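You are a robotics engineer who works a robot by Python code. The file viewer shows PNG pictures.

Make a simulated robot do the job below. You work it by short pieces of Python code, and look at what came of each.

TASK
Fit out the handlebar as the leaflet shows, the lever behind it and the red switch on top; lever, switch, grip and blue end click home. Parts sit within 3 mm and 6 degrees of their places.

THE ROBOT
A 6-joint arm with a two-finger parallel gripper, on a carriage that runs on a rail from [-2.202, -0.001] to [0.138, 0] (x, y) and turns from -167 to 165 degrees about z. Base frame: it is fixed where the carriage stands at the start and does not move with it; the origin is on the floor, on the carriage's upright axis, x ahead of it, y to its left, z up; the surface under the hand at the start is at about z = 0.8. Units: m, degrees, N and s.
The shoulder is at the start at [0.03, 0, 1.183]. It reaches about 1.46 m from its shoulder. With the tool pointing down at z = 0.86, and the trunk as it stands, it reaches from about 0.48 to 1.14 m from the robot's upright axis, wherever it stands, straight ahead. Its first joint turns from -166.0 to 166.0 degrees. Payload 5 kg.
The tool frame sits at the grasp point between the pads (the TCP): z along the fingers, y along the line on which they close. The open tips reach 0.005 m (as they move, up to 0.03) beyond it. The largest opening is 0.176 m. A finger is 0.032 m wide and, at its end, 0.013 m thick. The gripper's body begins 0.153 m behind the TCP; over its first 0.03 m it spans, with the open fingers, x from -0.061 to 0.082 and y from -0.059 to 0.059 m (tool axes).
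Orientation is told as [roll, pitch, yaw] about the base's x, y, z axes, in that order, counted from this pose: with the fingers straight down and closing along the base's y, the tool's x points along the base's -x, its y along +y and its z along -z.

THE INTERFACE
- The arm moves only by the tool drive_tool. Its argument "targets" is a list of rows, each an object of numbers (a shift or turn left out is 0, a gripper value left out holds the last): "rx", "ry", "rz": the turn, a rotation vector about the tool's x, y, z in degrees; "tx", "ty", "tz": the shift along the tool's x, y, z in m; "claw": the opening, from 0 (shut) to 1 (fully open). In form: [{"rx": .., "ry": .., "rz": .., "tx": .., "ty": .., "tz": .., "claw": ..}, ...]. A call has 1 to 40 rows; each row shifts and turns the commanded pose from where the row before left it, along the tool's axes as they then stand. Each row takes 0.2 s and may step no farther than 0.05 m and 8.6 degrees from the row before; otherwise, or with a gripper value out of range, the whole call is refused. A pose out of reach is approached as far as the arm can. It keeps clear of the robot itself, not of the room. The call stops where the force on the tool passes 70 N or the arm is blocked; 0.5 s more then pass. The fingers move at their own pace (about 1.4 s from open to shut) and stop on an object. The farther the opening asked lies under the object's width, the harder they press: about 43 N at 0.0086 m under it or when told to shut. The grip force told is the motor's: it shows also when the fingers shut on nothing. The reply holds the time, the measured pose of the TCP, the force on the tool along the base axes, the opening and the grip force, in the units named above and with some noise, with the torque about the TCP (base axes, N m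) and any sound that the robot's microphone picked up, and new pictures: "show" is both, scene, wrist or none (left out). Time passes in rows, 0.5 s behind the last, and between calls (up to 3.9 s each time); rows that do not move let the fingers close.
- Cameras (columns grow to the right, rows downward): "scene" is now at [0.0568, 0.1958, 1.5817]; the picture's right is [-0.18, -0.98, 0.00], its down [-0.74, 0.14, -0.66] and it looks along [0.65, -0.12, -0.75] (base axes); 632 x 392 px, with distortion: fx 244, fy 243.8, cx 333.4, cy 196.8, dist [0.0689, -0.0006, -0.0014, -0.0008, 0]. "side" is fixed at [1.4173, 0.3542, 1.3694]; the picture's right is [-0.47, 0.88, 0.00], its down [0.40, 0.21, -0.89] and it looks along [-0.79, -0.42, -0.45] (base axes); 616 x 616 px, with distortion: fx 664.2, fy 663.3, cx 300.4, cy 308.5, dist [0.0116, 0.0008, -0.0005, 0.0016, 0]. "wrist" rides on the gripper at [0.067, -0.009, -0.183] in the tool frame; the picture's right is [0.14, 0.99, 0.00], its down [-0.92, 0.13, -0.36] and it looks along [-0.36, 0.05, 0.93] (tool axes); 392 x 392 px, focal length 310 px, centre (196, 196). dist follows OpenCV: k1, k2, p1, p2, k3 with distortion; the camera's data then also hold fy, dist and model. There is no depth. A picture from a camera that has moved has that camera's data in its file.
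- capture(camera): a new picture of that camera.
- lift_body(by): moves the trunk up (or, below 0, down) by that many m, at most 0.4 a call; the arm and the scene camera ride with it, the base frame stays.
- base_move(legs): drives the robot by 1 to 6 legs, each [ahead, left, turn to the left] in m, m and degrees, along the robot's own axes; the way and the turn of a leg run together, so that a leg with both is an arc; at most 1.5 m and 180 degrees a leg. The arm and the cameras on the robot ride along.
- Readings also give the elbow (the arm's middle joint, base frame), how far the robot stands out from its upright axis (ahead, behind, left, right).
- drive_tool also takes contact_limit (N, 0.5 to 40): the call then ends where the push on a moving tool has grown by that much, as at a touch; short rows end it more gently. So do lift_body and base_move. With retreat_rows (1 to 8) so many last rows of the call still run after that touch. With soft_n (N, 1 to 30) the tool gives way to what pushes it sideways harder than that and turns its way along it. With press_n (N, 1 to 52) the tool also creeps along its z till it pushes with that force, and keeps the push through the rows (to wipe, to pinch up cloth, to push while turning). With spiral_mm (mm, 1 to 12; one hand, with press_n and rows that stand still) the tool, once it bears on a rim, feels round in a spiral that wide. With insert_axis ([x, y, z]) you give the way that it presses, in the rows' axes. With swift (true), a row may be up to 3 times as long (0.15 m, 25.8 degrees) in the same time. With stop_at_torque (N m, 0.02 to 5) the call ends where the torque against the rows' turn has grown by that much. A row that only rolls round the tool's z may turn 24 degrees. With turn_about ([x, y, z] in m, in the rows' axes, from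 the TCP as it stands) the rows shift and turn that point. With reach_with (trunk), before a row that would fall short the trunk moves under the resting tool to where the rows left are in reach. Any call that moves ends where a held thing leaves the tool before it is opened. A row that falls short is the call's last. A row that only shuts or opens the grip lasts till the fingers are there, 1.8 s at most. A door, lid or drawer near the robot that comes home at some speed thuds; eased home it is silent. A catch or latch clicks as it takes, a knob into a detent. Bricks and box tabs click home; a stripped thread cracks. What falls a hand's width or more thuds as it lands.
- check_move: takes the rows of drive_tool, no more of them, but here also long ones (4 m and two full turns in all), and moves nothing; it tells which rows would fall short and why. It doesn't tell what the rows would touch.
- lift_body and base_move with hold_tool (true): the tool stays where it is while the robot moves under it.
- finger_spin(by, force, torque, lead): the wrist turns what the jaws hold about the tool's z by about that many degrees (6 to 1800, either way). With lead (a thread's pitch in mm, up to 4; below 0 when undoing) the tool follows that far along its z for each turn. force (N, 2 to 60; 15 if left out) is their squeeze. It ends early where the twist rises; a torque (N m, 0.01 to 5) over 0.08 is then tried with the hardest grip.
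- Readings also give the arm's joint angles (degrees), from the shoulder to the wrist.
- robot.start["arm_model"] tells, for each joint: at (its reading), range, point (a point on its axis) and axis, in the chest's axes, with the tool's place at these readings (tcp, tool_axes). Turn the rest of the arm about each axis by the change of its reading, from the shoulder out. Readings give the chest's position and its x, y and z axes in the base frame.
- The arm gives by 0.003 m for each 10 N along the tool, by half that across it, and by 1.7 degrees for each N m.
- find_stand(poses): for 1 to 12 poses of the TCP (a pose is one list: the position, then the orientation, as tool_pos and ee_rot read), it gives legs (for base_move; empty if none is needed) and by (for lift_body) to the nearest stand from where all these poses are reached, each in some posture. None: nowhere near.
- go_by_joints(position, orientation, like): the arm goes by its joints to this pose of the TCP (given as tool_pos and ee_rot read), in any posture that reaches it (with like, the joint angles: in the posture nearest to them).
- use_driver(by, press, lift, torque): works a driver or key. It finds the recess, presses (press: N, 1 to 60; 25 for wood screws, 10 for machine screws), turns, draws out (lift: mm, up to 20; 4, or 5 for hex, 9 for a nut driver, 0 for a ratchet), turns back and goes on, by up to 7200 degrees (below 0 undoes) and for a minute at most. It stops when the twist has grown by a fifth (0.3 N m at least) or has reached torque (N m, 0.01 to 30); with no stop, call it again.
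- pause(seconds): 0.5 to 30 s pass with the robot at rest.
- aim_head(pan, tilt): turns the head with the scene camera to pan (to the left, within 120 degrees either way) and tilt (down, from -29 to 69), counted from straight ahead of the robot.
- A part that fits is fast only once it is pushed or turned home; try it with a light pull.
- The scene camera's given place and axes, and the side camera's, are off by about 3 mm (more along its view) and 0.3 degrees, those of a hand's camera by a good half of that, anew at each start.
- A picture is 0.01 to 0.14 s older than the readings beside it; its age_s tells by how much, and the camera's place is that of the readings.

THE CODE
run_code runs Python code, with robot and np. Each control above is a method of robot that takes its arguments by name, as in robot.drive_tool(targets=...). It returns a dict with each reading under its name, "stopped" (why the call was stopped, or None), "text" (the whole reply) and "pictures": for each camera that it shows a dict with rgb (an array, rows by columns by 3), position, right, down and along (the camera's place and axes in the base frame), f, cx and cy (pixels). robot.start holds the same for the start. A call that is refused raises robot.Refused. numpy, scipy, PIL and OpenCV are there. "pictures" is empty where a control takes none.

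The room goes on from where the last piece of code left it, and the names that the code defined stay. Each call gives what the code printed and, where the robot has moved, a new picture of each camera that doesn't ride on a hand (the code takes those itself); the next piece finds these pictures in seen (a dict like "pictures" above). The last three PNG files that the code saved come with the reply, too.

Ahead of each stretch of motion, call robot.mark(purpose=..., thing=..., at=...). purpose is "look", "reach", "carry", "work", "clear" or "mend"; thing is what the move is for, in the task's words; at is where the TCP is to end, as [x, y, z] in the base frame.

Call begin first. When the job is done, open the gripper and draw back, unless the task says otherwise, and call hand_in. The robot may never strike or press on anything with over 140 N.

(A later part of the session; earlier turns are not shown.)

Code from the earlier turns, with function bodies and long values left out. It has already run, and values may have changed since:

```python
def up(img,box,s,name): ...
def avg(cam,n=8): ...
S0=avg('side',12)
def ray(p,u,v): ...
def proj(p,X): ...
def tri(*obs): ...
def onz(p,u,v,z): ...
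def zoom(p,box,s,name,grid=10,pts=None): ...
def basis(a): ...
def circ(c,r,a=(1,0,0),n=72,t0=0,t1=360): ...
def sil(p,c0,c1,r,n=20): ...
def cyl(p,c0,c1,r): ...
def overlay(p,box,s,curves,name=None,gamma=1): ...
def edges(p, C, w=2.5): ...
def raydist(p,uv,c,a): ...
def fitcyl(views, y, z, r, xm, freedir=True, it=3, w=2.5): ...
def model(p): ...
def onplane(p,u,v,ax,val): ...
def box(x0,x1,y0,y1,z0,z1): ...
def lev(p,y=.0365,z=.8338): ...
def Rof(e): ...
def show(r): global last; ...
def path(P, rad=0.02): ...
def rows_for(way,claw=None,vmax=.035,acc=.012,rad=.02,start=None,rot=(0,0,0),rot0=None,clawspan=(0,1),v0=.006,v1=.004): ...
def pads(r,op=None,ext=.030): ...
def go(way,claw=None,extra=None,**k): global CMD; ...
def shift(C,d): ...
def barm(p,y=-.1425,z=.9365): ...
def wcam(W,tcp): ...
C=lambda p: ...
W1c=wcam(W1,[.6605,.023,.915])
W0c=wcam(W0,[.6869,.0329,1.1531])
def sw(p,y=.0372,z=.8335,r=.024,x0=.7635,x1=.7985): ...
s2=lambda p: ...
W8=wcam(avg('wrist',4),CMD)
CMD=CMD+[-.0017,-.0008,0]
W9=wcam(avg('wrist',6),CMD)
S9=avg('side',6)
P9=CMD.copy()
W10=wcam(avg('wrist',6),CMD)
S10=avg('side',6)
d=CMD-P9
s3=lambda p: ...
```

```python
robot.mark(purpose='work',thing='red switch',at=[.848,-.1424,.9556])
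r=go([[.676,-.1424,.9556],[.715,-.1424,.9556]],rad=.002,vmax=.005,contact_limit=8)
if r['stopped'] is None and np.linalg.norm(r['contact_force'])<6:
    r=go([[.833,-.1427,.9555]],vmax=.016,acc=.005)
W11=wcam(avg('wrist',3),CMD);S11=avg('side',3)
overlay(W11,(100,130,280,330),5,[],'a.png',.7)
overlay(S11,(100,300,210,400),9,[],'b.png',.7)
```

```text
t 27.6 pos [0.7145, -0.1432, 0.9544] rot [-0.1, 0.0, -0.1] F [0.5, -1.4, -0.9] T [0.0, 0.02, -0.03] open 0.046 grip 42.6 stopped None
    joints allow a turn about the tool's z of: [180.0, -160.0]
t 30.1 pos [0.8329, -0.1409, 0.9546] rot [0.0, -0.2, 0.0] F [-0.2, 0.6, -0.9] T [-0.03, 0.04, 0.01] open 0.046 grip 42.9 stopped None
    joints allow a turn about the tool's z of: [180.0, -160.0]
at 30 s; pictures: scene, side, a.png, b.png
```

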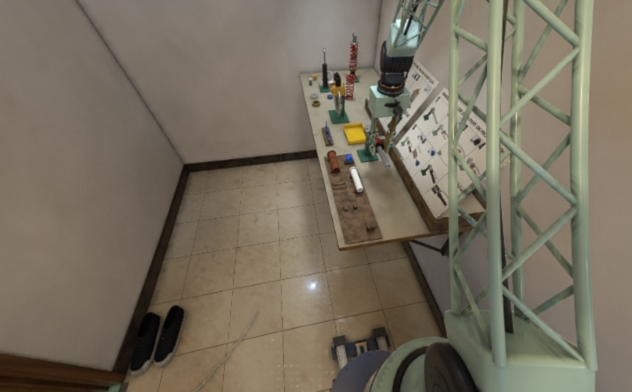

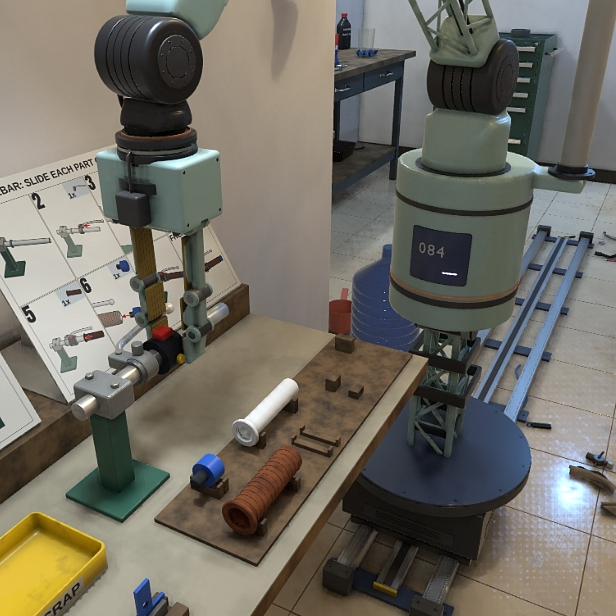

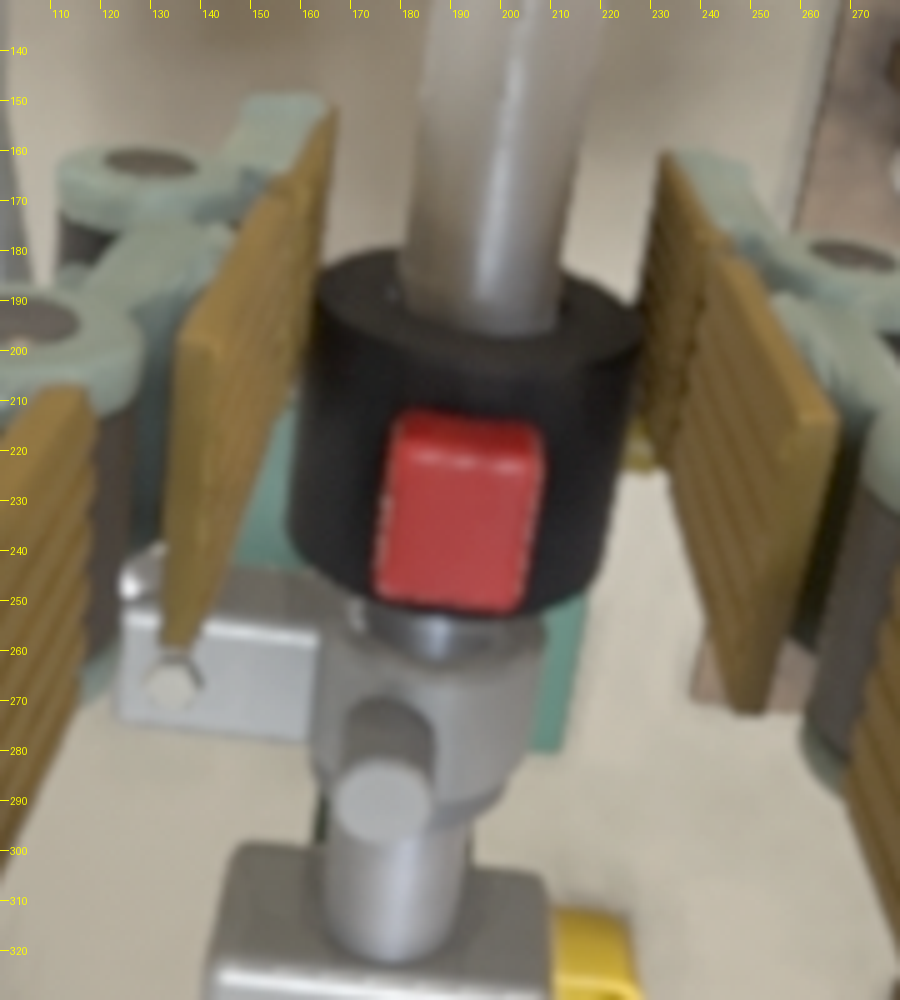

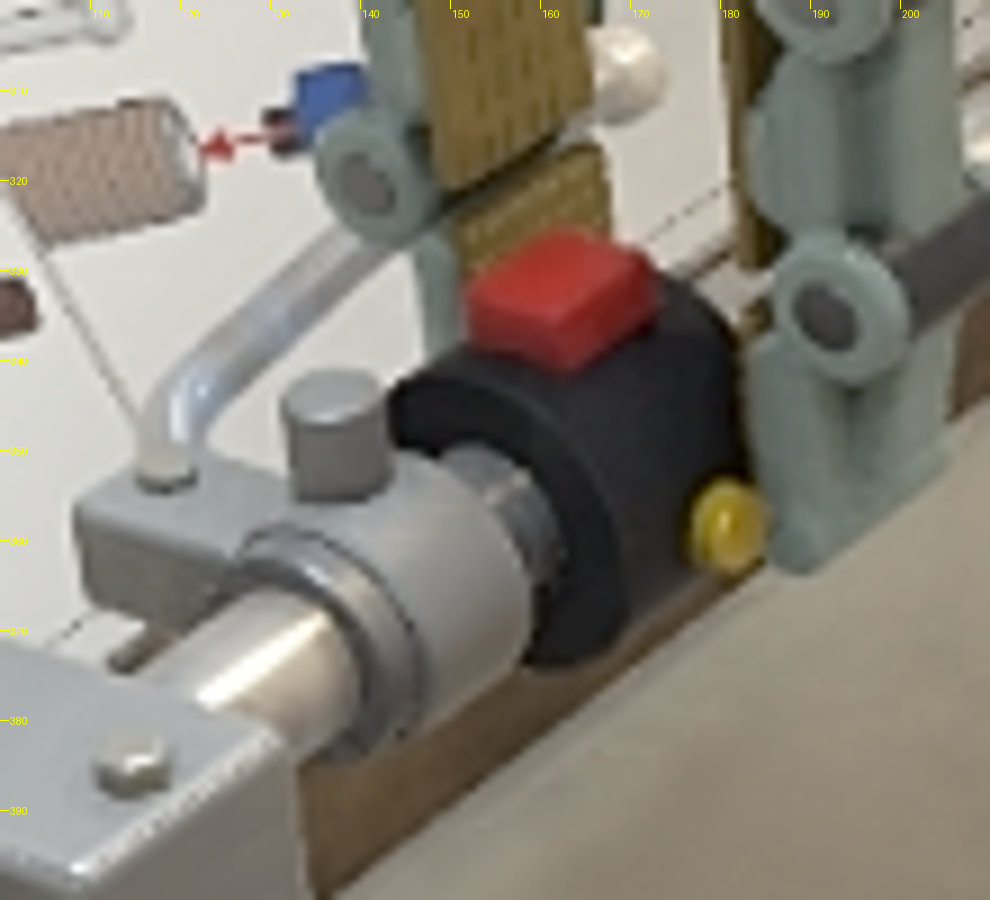

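```python
r=go([[.854,-.1427,.9555]],vmax=.002,v0=.002,v1=.002,contact_limit=25)
W12=wcam(avg('wrist',3),CMD);S12=avg('side',3)
overlay(W12,(100,130,280,330),5,[],'a.png',.7)
overlay(S12,(100,300,210,400),9,[],'b.png',.7)
```

```text
t 33.0 pos [0.8446, -0.1428, 0.9552] rot [-0.1, 0.5, 0.1] F [-5.2, -0.8, 0.6] T [0.04, 0.25, -0.01] open 0.046 grip 42.5 stopped stopped in row 11: the force on the tool changed by as much as was asked; the commanded pose now lies on the row's line, as far along as the tool got
    joints allow a turn about the tool's z of: [180.0, -160.0] | heard: snap | stopped in row 11: the force on the tool changed by as much as was asked; the commanded pose now lies on the row's line, as far along as the tool got
at 33 s; pictures: scene, side, a.png, b.png
```

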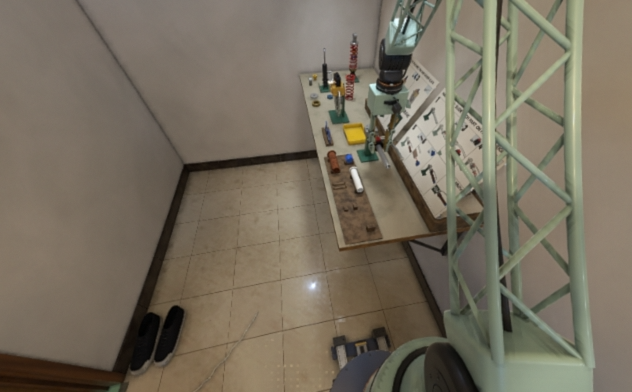

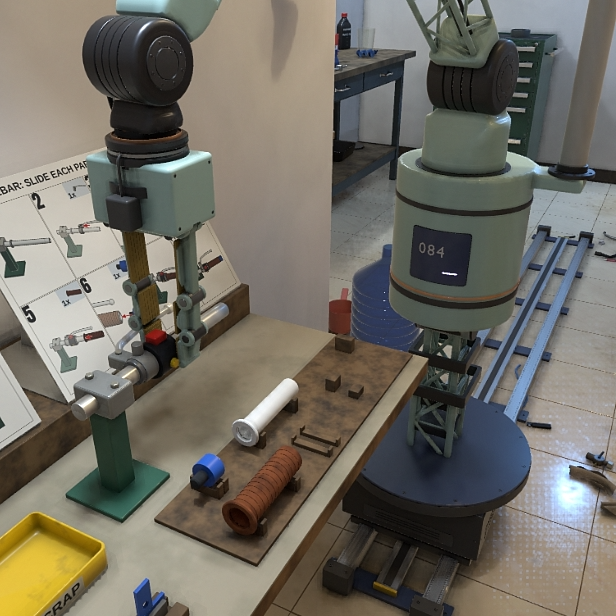

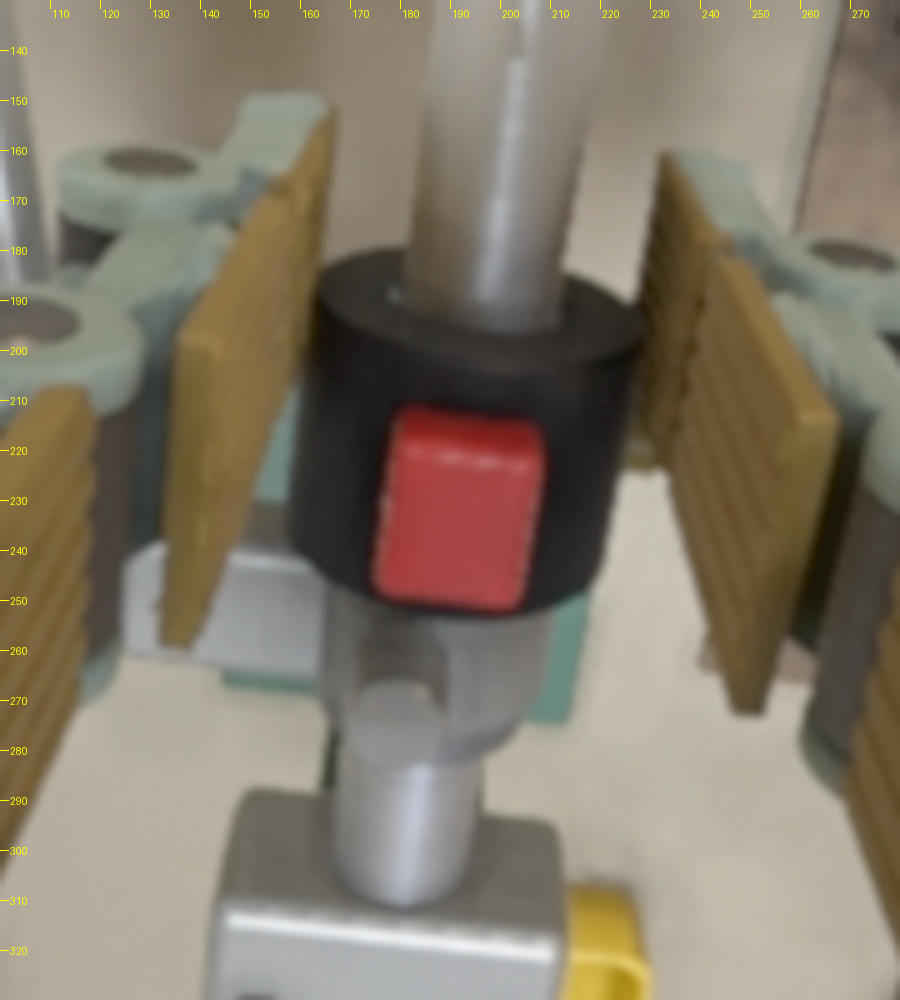

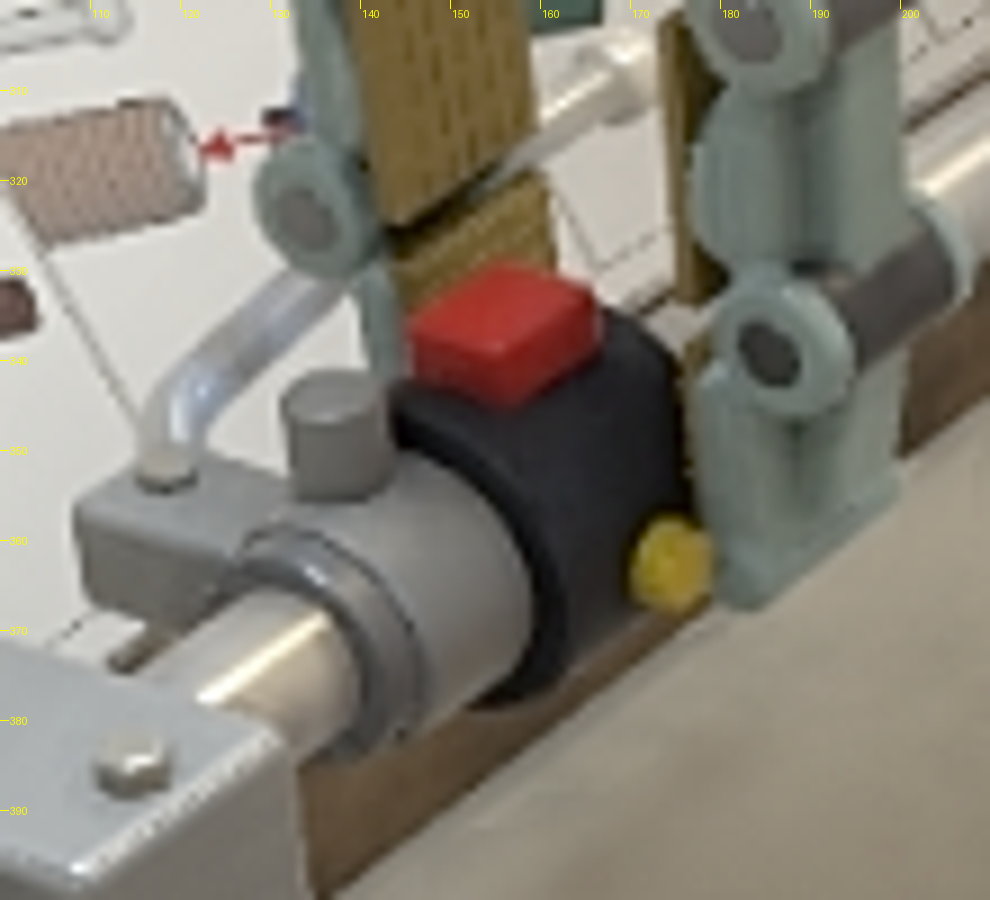

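```python
r=show(robot.drive_tool(targets=[{'tx':.0018},{'tx':.0018},{},{}]))
def tube(p,y=-.0370,z=.8345,x0=.7125,x1=.8395): return cyl(p,[x0,y,z],[x1-.004,y,z],.0137)+cyl(p,[x1-.004,y,z],[x1,y,z],.019)+[circ([x1,y,z],.0125)]
def grip(p,y=.0379,z=.8345,x0=.852,x1=.972): return cyl(p,[x0,y,z],[x1-.004,y,z],.0175)+cyl(p,[x1-.004,y,z],[x1,y,z],.0215)+[circ([x1,y,z],.015)]
def plug(p,y=-.0372,z=.8345,x0=.910,x1=.932,x2=.954): return cyl(p,[x0,y,z],[x1,y,z],.016)+cyl(p,[x1,y,z],[x2,y,z],.0078)
M=lambda p:tube(p)+grip(p)+plug(p)
overlay(S11,(180,370,310,545),7,M(S11),'a.png',.8)
overlay(W0c,(120,120,210,285),7,M(W0c),'b.png',.8)
overlay(W1c,(90,195,215,360),7,M(W1c),'c.png',.8)
```

```text
t 33.9 pos [0.8445, -0.1428, 0.9551] rot [-0.1, 0.2, 0.1] F [9.1, -1.6, -0.1] T [0.06, 0.16, 0.0] open 0.046 grip 42.5 stopped None
    mean force: [7.48, -2.13, -0.18] | joints allow a turn about the tool's z of: [180.0, -160.0]
at 34 s; pictures: scene, side, a.png, b.png, c.png
```

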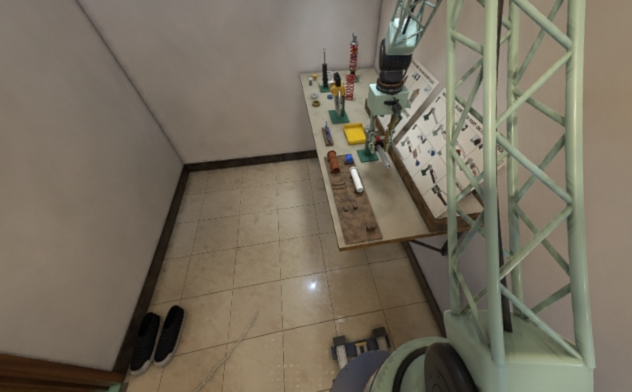

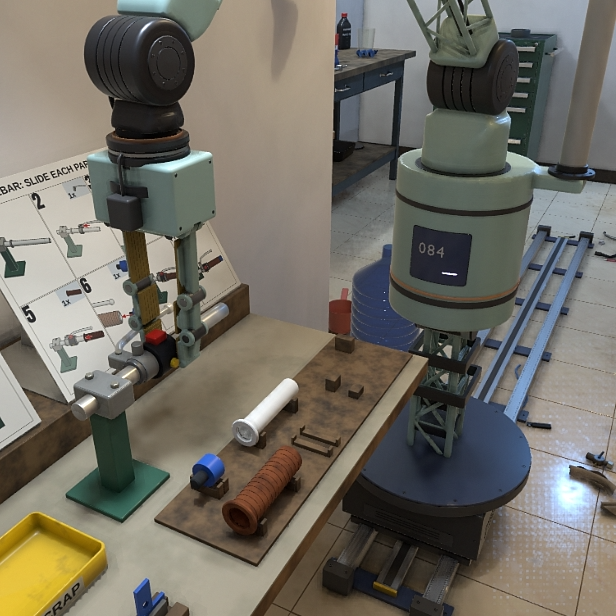

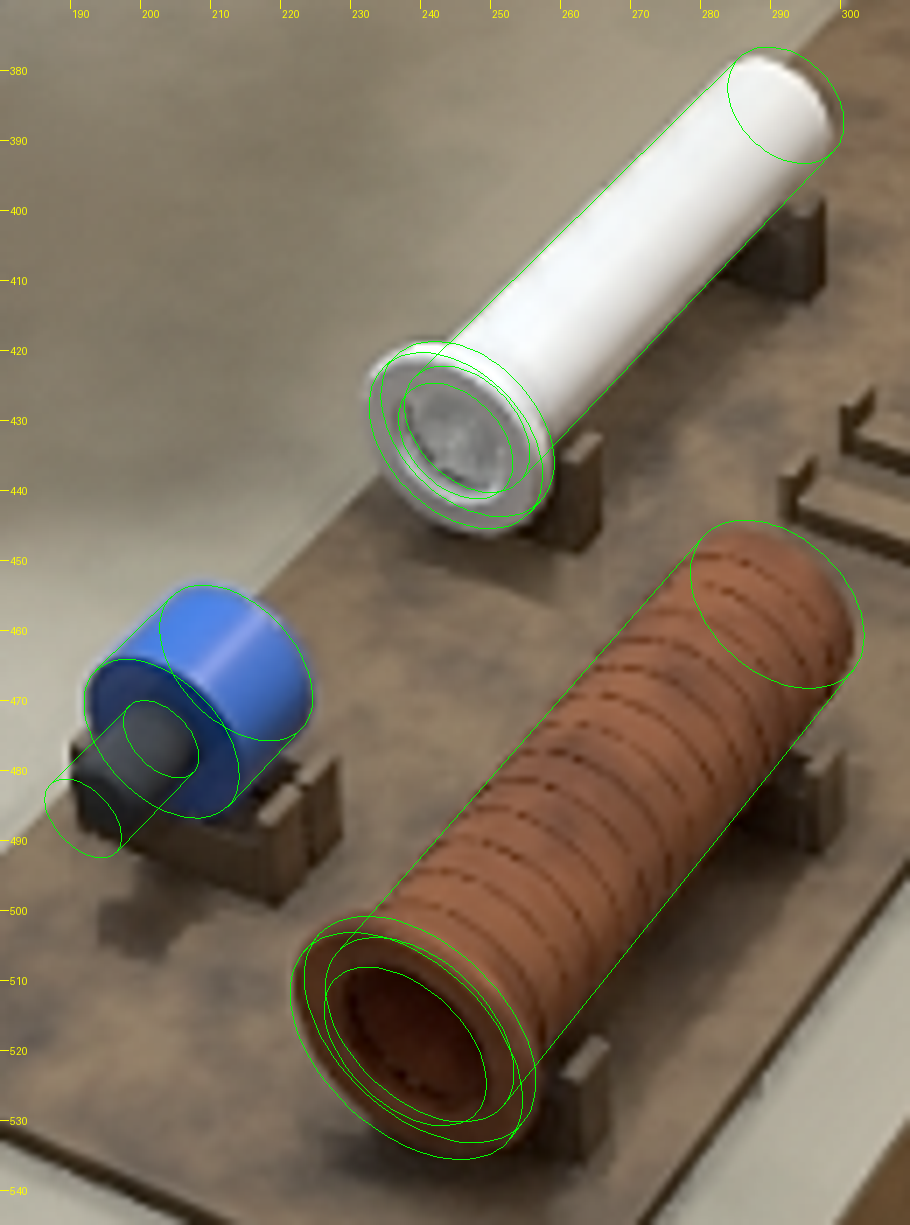

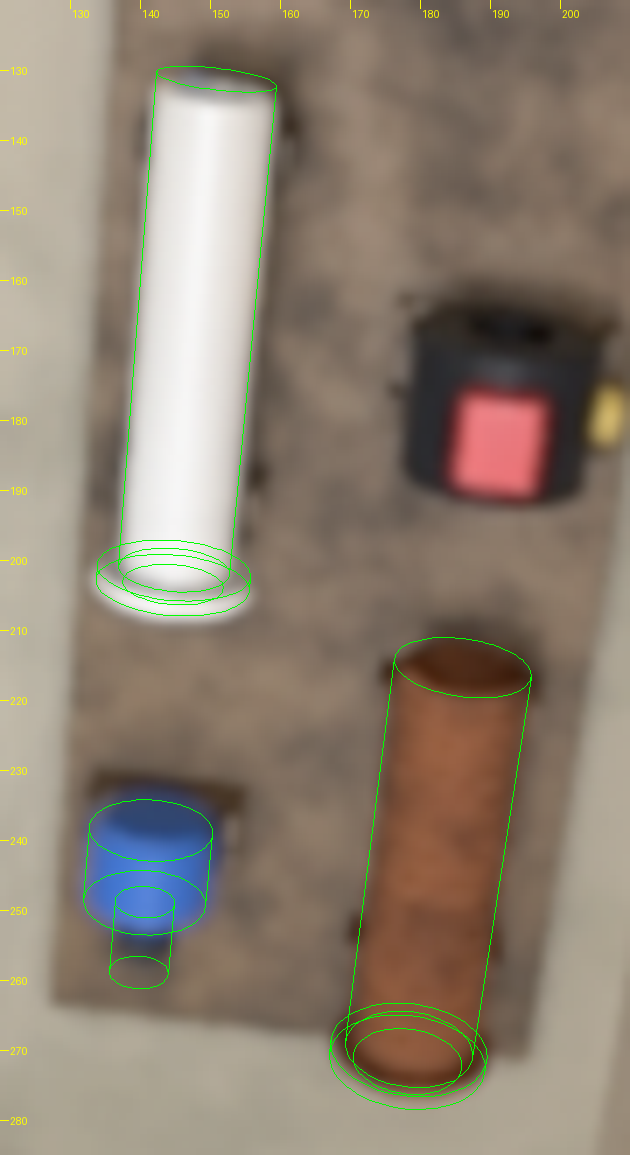

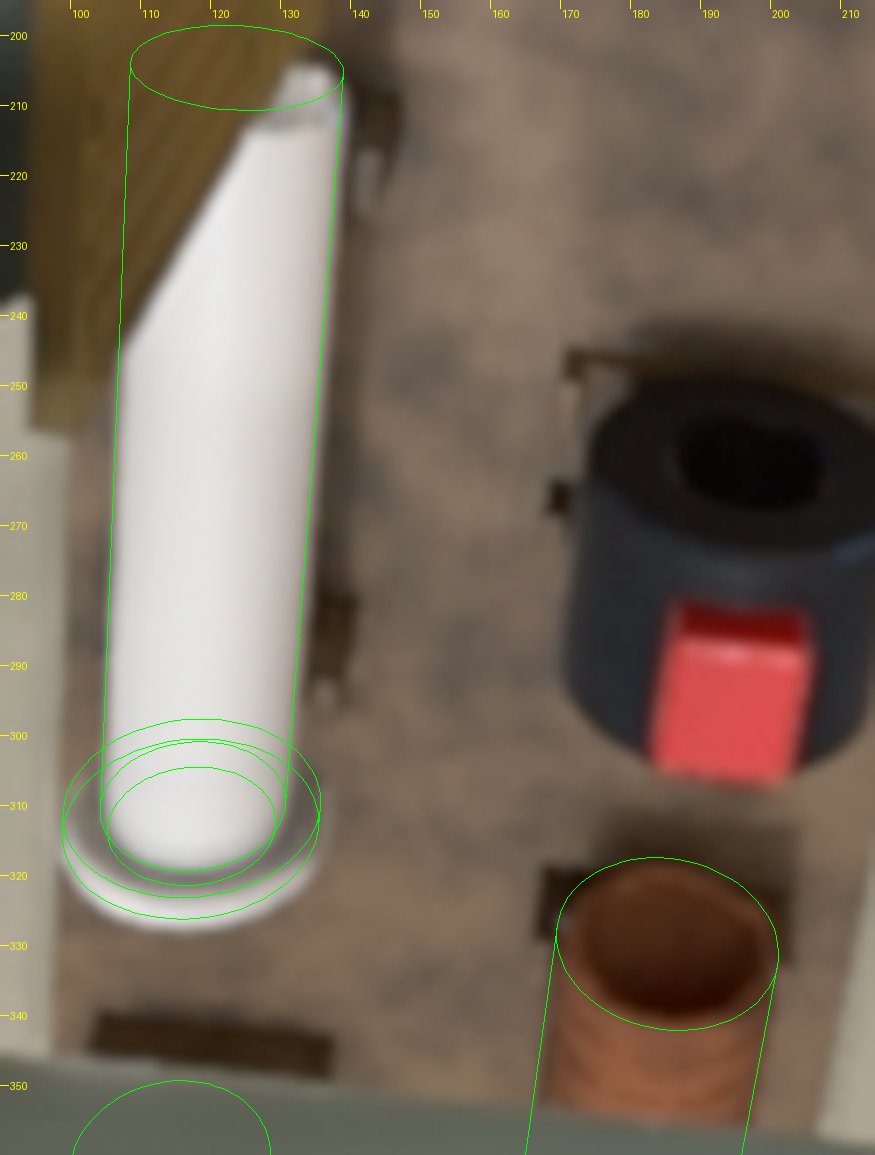

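```python
robot.mark(purpose='clear',thing='red switch',at=[.8425,-.1430,1.01])
show(robot.drive_tool(targets=[{'tx':-.0018,'ty':-.0003},{'claw':.335}]));CMD=np.array([.8443,-.1430,.9555])
robot.mark(purpose='reach',thing='white tube',at=[.770,-.0372,.850])
go([[.838,-.1430,1.025],[.770,-.0372,1.0],[.770,-.0372,.89]],rad=[.028,.045],claw=.26,clawspan=(.35,.75))
W13=wcam(avg('wrist',6),CMD);S13=avg('side',6)
print('tube',fitcyl([(S0,.725,.81,(0,1)),(W13,.725,.82,(0,1))],-.0372,.8343,.0136,.77,w=2))
M=lambda p:tube(p,-.0372,.8343,.7155,.8405)
overlay(W13,(130,70,270,290),5,M(W13),'a.png',.8)
overlay(S13,(60,290,320,460),5,M(S13)+pads(dict(tool_pos=CMD,ee_rot=[0,0,0],opening=.048)),'b.png')
```

```text
t 34.8 pos [0.8438, -0.1434, 0.9556] rot [-0.1, 0.2, 0.1] F [0.2, 0.1, -0.1] T [0.03, 0.04, 0.01] open 0.0587 grip 0.0 stopped None
    joints allow a turn about the tool's z of: [180.0, -160.0]
t 37.6 pos [0.7685, -0.0385, 0.8899] rot [-0.1, 0.3, 0.0] F [0.4, -0.3, -0.7] T [-0.04, -0.05, -0.03] open 0.0459 grip 0.0 stopped None
    joints allow a turn about the tool's z of: [170.0, -170.0]
tube (array([-0.0369,  0.8351,  0.0137,  0.0028, -0.0007]), array([-0.17, -0.12,  0.18,  0.19]), array([0.06, 0.74, 0.12, 0.1 ]))
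at 38 s; pictures: scene, side, a.png, b.png
```

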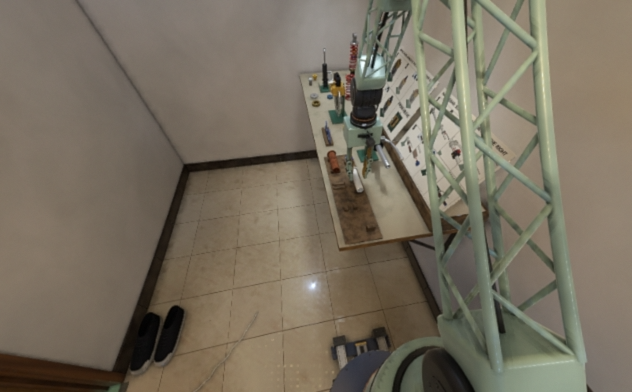

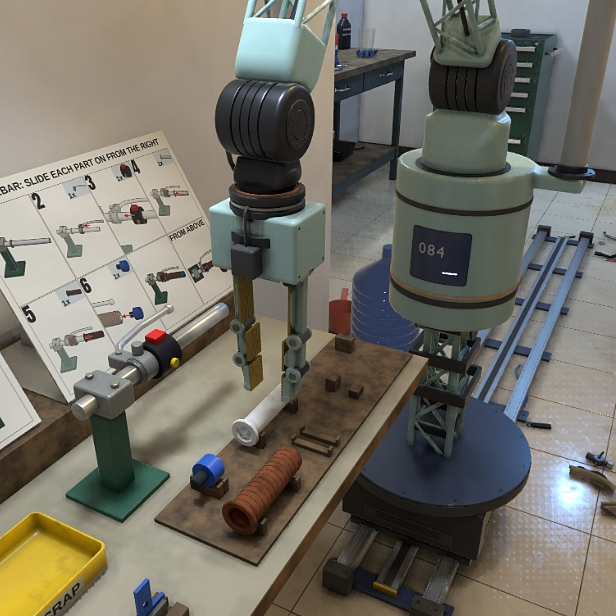

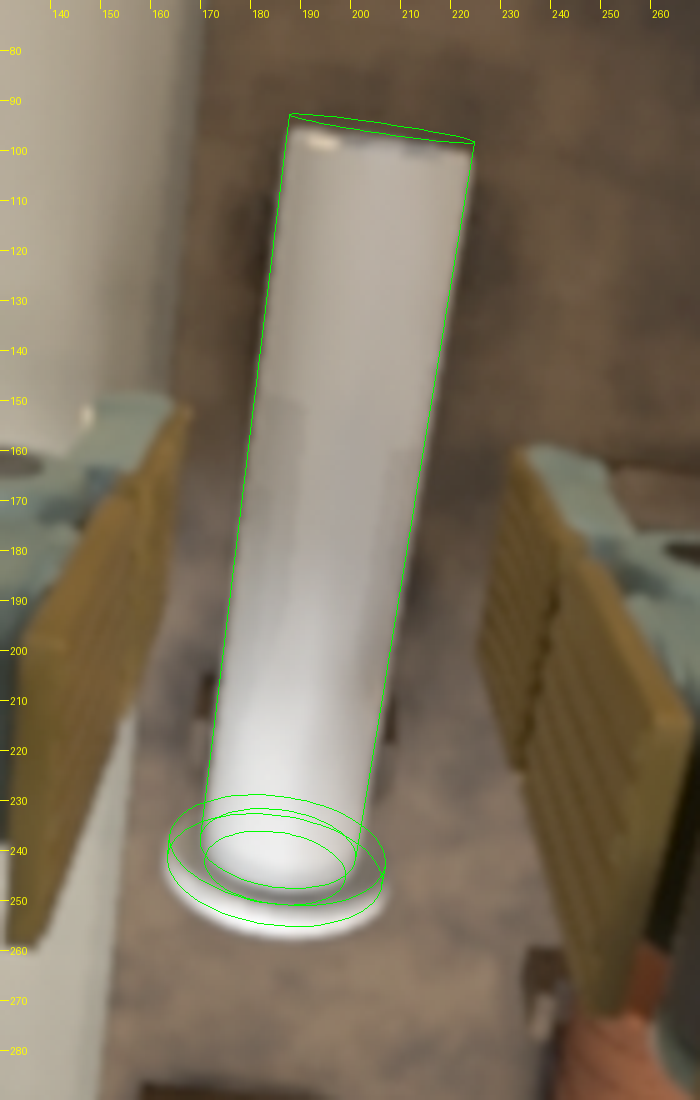

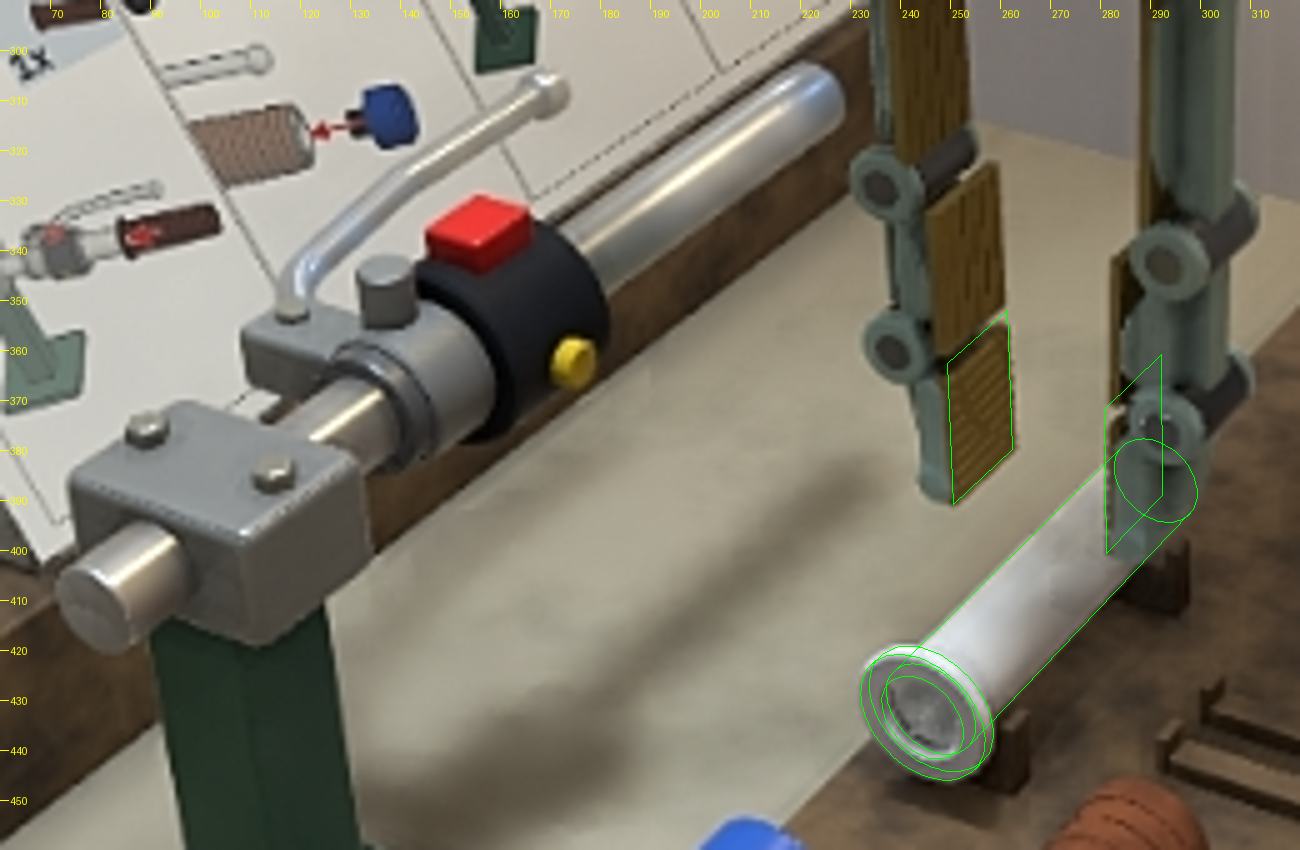

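```python
go([[.771,-.0374,.850]],extra=[{'claw':.08}])
P14=CMD.copy()
W14=wcam(avg('wrist',6),CMD);S14=avg('side',6)
print('tube',fitcyl([(S0,.725,.81,(0,1)),(W14,.722,.745,(0,1)),(W14,.805,.825,(0,1))],-.0372,.8343,.0136,.77,w=2))
overlay(W14,(130,70,270,310),5,M(W14),'a.png',.8)
overlay(S14,(220,360,320,460),8,M(S14),'b.png')
```

```text
t 39.7 pos [0.7693, -0.0367, 0.8501] rot [-0.2, -0.1, 0.1] F [-0.2, -0.3, -0.3] T [0.0, 0.02, 0.0] open 0.0259 grip 42.4 stopped None
    joints allow a turn about the tool's z of: [170.0, -170.0]
tube (array([-0.0369,  0.8352,  0.0137,  0.0014, -0.0039]), array([-0.21, -0.14,  0.14,  0.13,  0.04,  0.08]), array([0.08, 0.74, 0.08, 0.05, 0.1 , 0.14]))
at 40 s; pictures: scene, side, a.png, b.png
```

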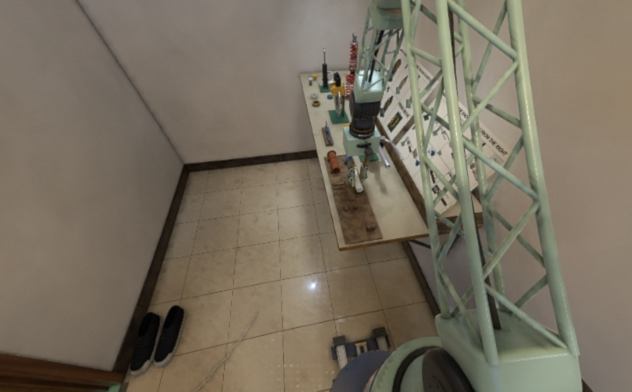

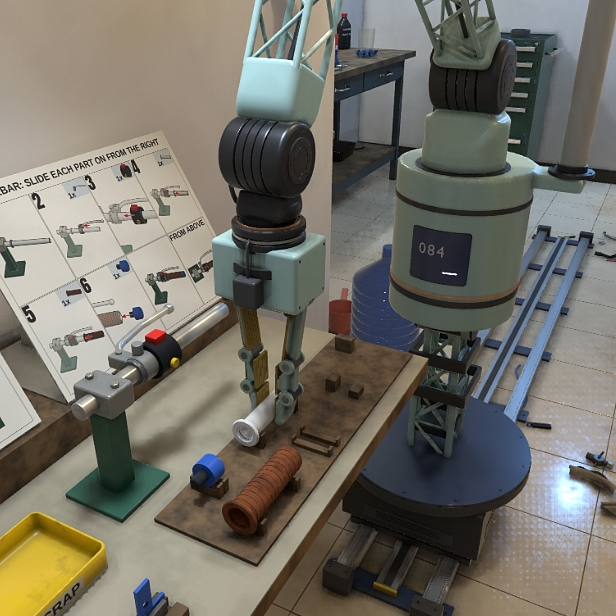

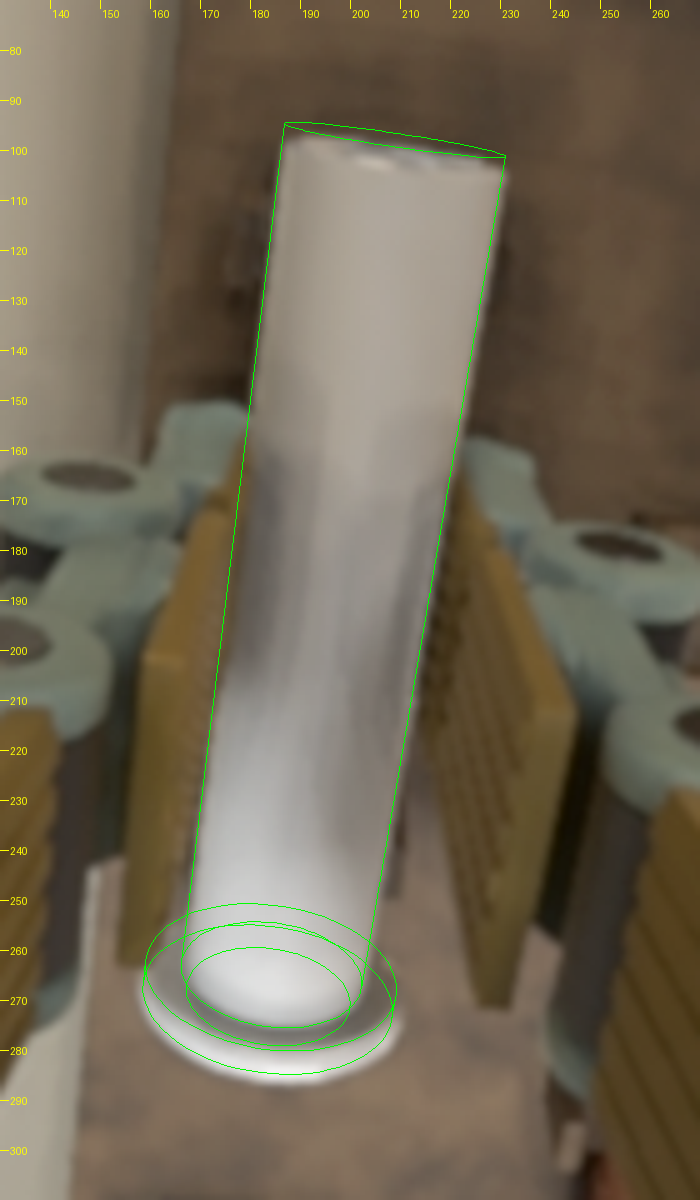

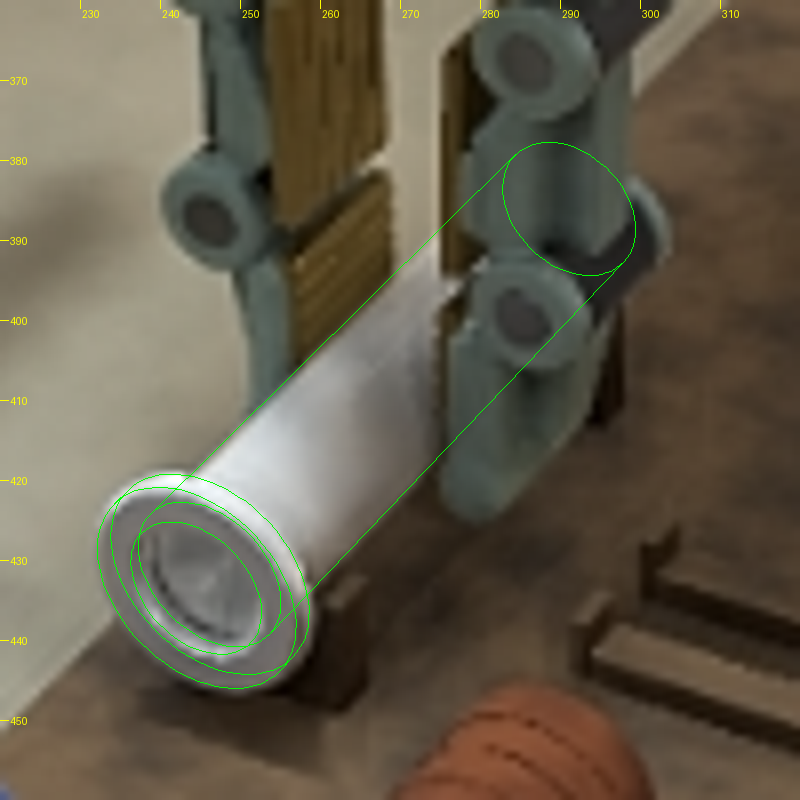

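```python
robot.mark(purpose='carry',thing='white tube',at=[.780,-.1425,.9532])
go([[CMD[0],CMD[1],.905],[.625,-.075,.948],[.618,-.1425,.9532],[.641,-.1425,.9532]],rad=[.035,.04,.02])
W15=wcam(avg('wrist',6),CMD);S15=avg('side',6)
print('bar',fitcyl([(S0,.735,.90,(0,1)),(W15,.735,.765,(0,1))],-.1425,.9375,.011,.73,freedir=False,w=2))
d=CMD-P14
M=lambda p:tube(p,-.0372+d[1],.8345+d[2],.7155+d[0],.8412+d[0])+barm(p,-.1426,.9377)
overlay(W15,(130,220,240,350),8,M(W15),'a.png',.8)
overlay(S15,(195,255,295,335),11,M(S15),'b.png',.8)
overlay(S15,(195,255,295,335),11,[],'c.png',.8)
```

```text
t 42.4 pos [0.6397, -0.1429, 0.9526] rot [-0.2, 0.4, 0.0] F [-0.1, -0.8, -0.9] T [-0.04, -0.01, -0.03] open 0.0259 grip 42.5 stopped None
    joints allow a turn about the tool's z of: [180.0, -160.0]
bar (array([-0.1414,  0.9386,  0.011 ,  0.    , -0.    ]), array([-0.03, -0.01,  0.03,  0.01]), array([0.44, 0.15, 0.09, 0.07]))
at 42 s; pictures: scene, side, a.png, b.png, c.png
```

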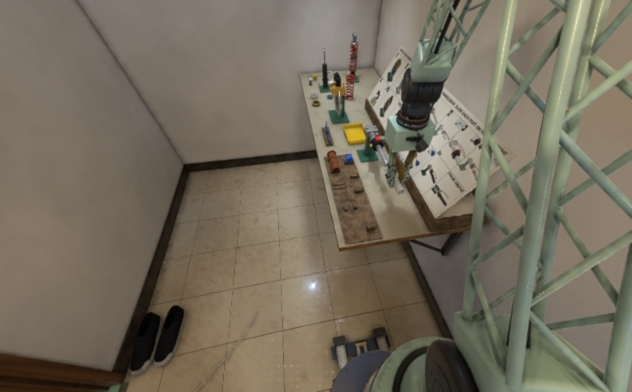

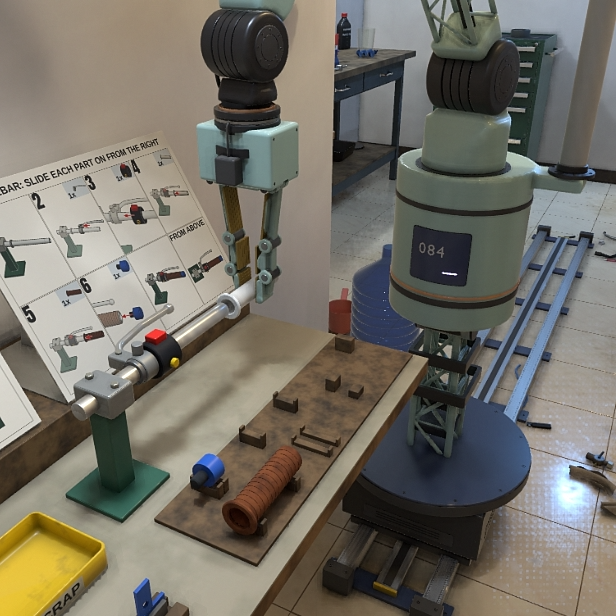

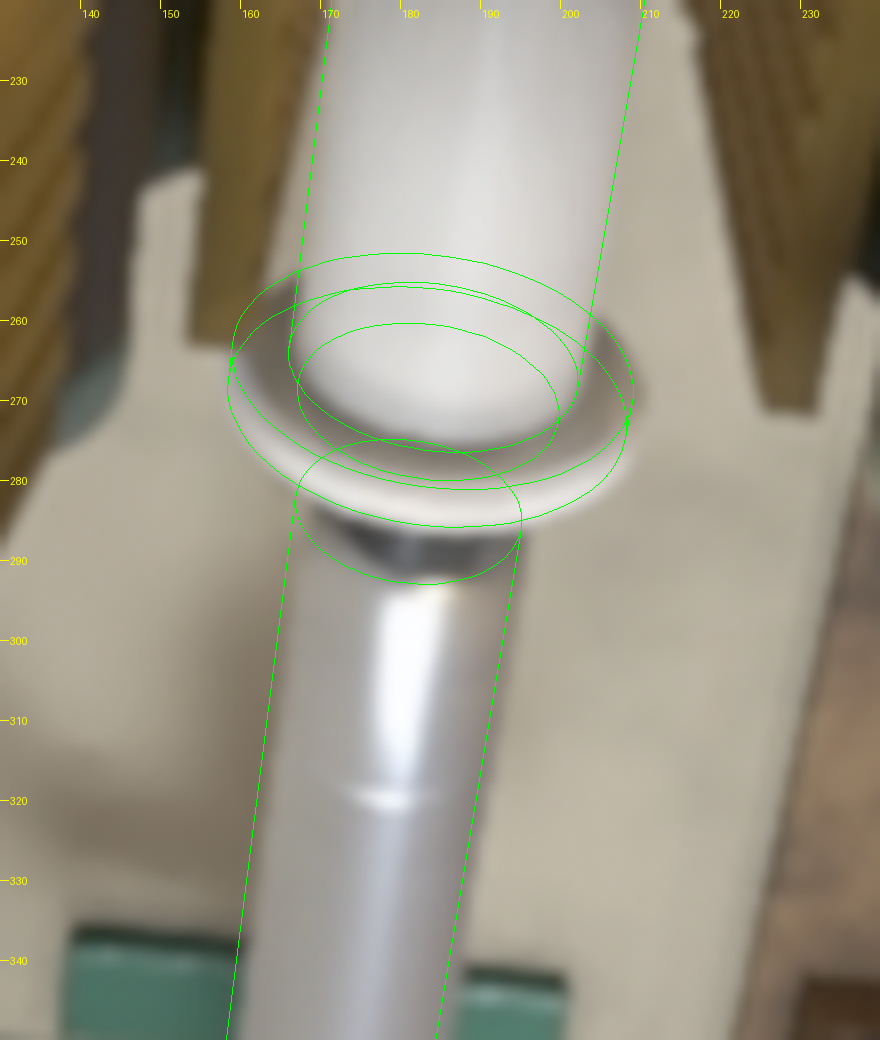

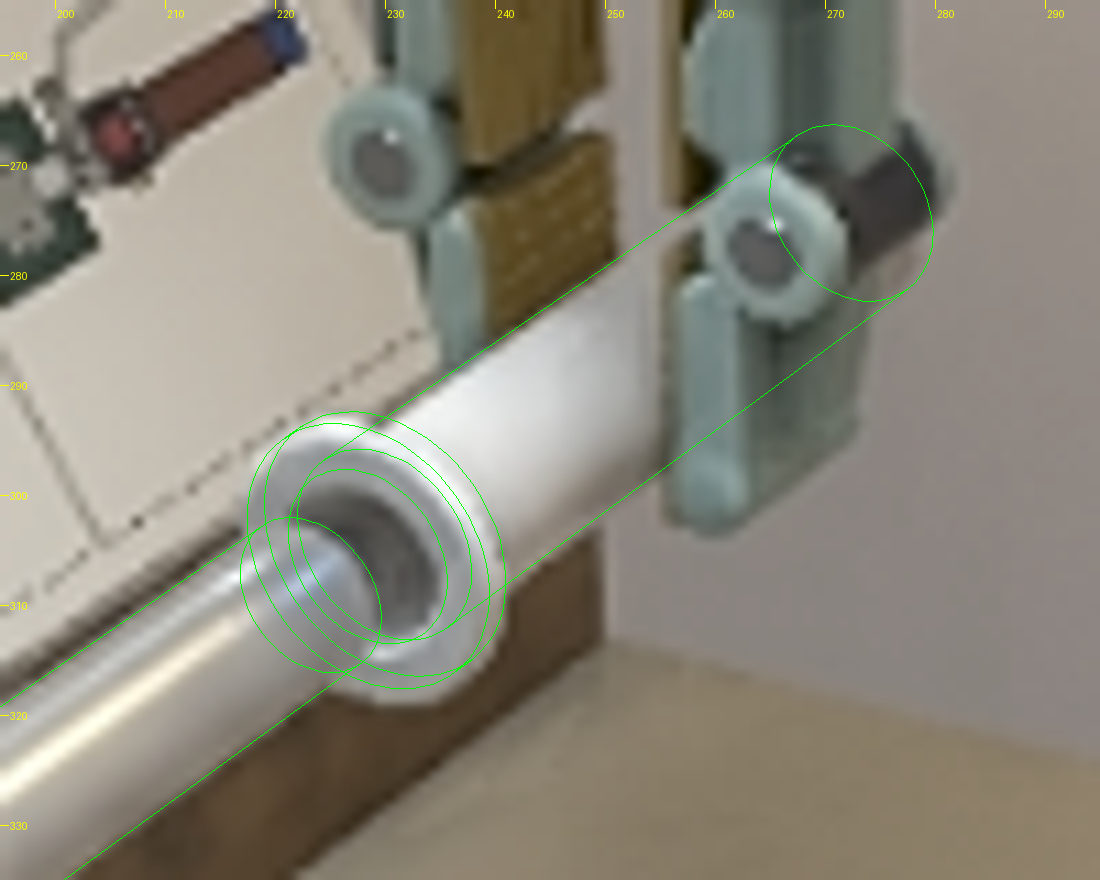

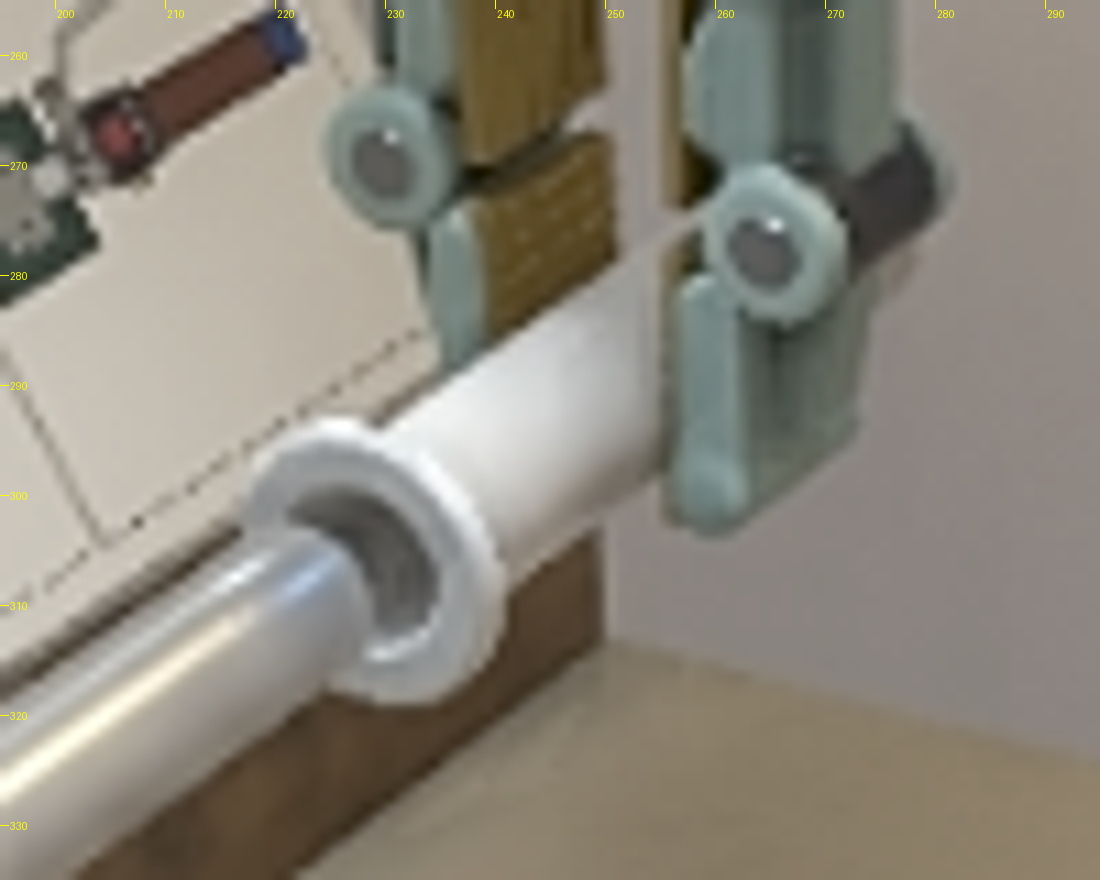

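```python
robot.mark(purpose='work',thing='white tube',at=[.780,-.1425,.9538])
r=go([[.646,-.1422,.9540],[.682,-.1422,.9540]],rad=.002,vmax=.005,contact_limit=8)
if r['stopped'] is None and np.linalg.norm(r['contact_force'])<6:
    r=go([[.768,-.1426,.9536]],vmax=.014,acc=.005)
W16=wcam(avg('wrist',3),CMD);S16=avg('side',3)
overlay(W16,(120,60,280,350),4,[],'a.png',.8)
overlay(S16,(130,280,250,390),9,[],'b.png',.8)
```

```text
t 44.6 pos [0.6813, -0.1423, 0.9539] rot [-0.2, 0.3, -0.1] F [0.5, -2.2, 0.5] T [-0.04, 0.02, -0.11] open 0.0259 grip 42.3 stopped None
    joints allow a turn about the tool's z of: [180.0, -160.0]
t 46.5 pos [0.7695, -0.1433, 0.953] rot [-0.1, 0.1, 0.1] F [-0.5, -0.8, 0.7] T [-0.01, -0.03, 0.03] open 0.0259 grip 42.7 stopped None
    joints allow a turn about the tool's z of: [180.0, -160.0]
at 47 s; pictures: scene, side, a.png, b.png
```

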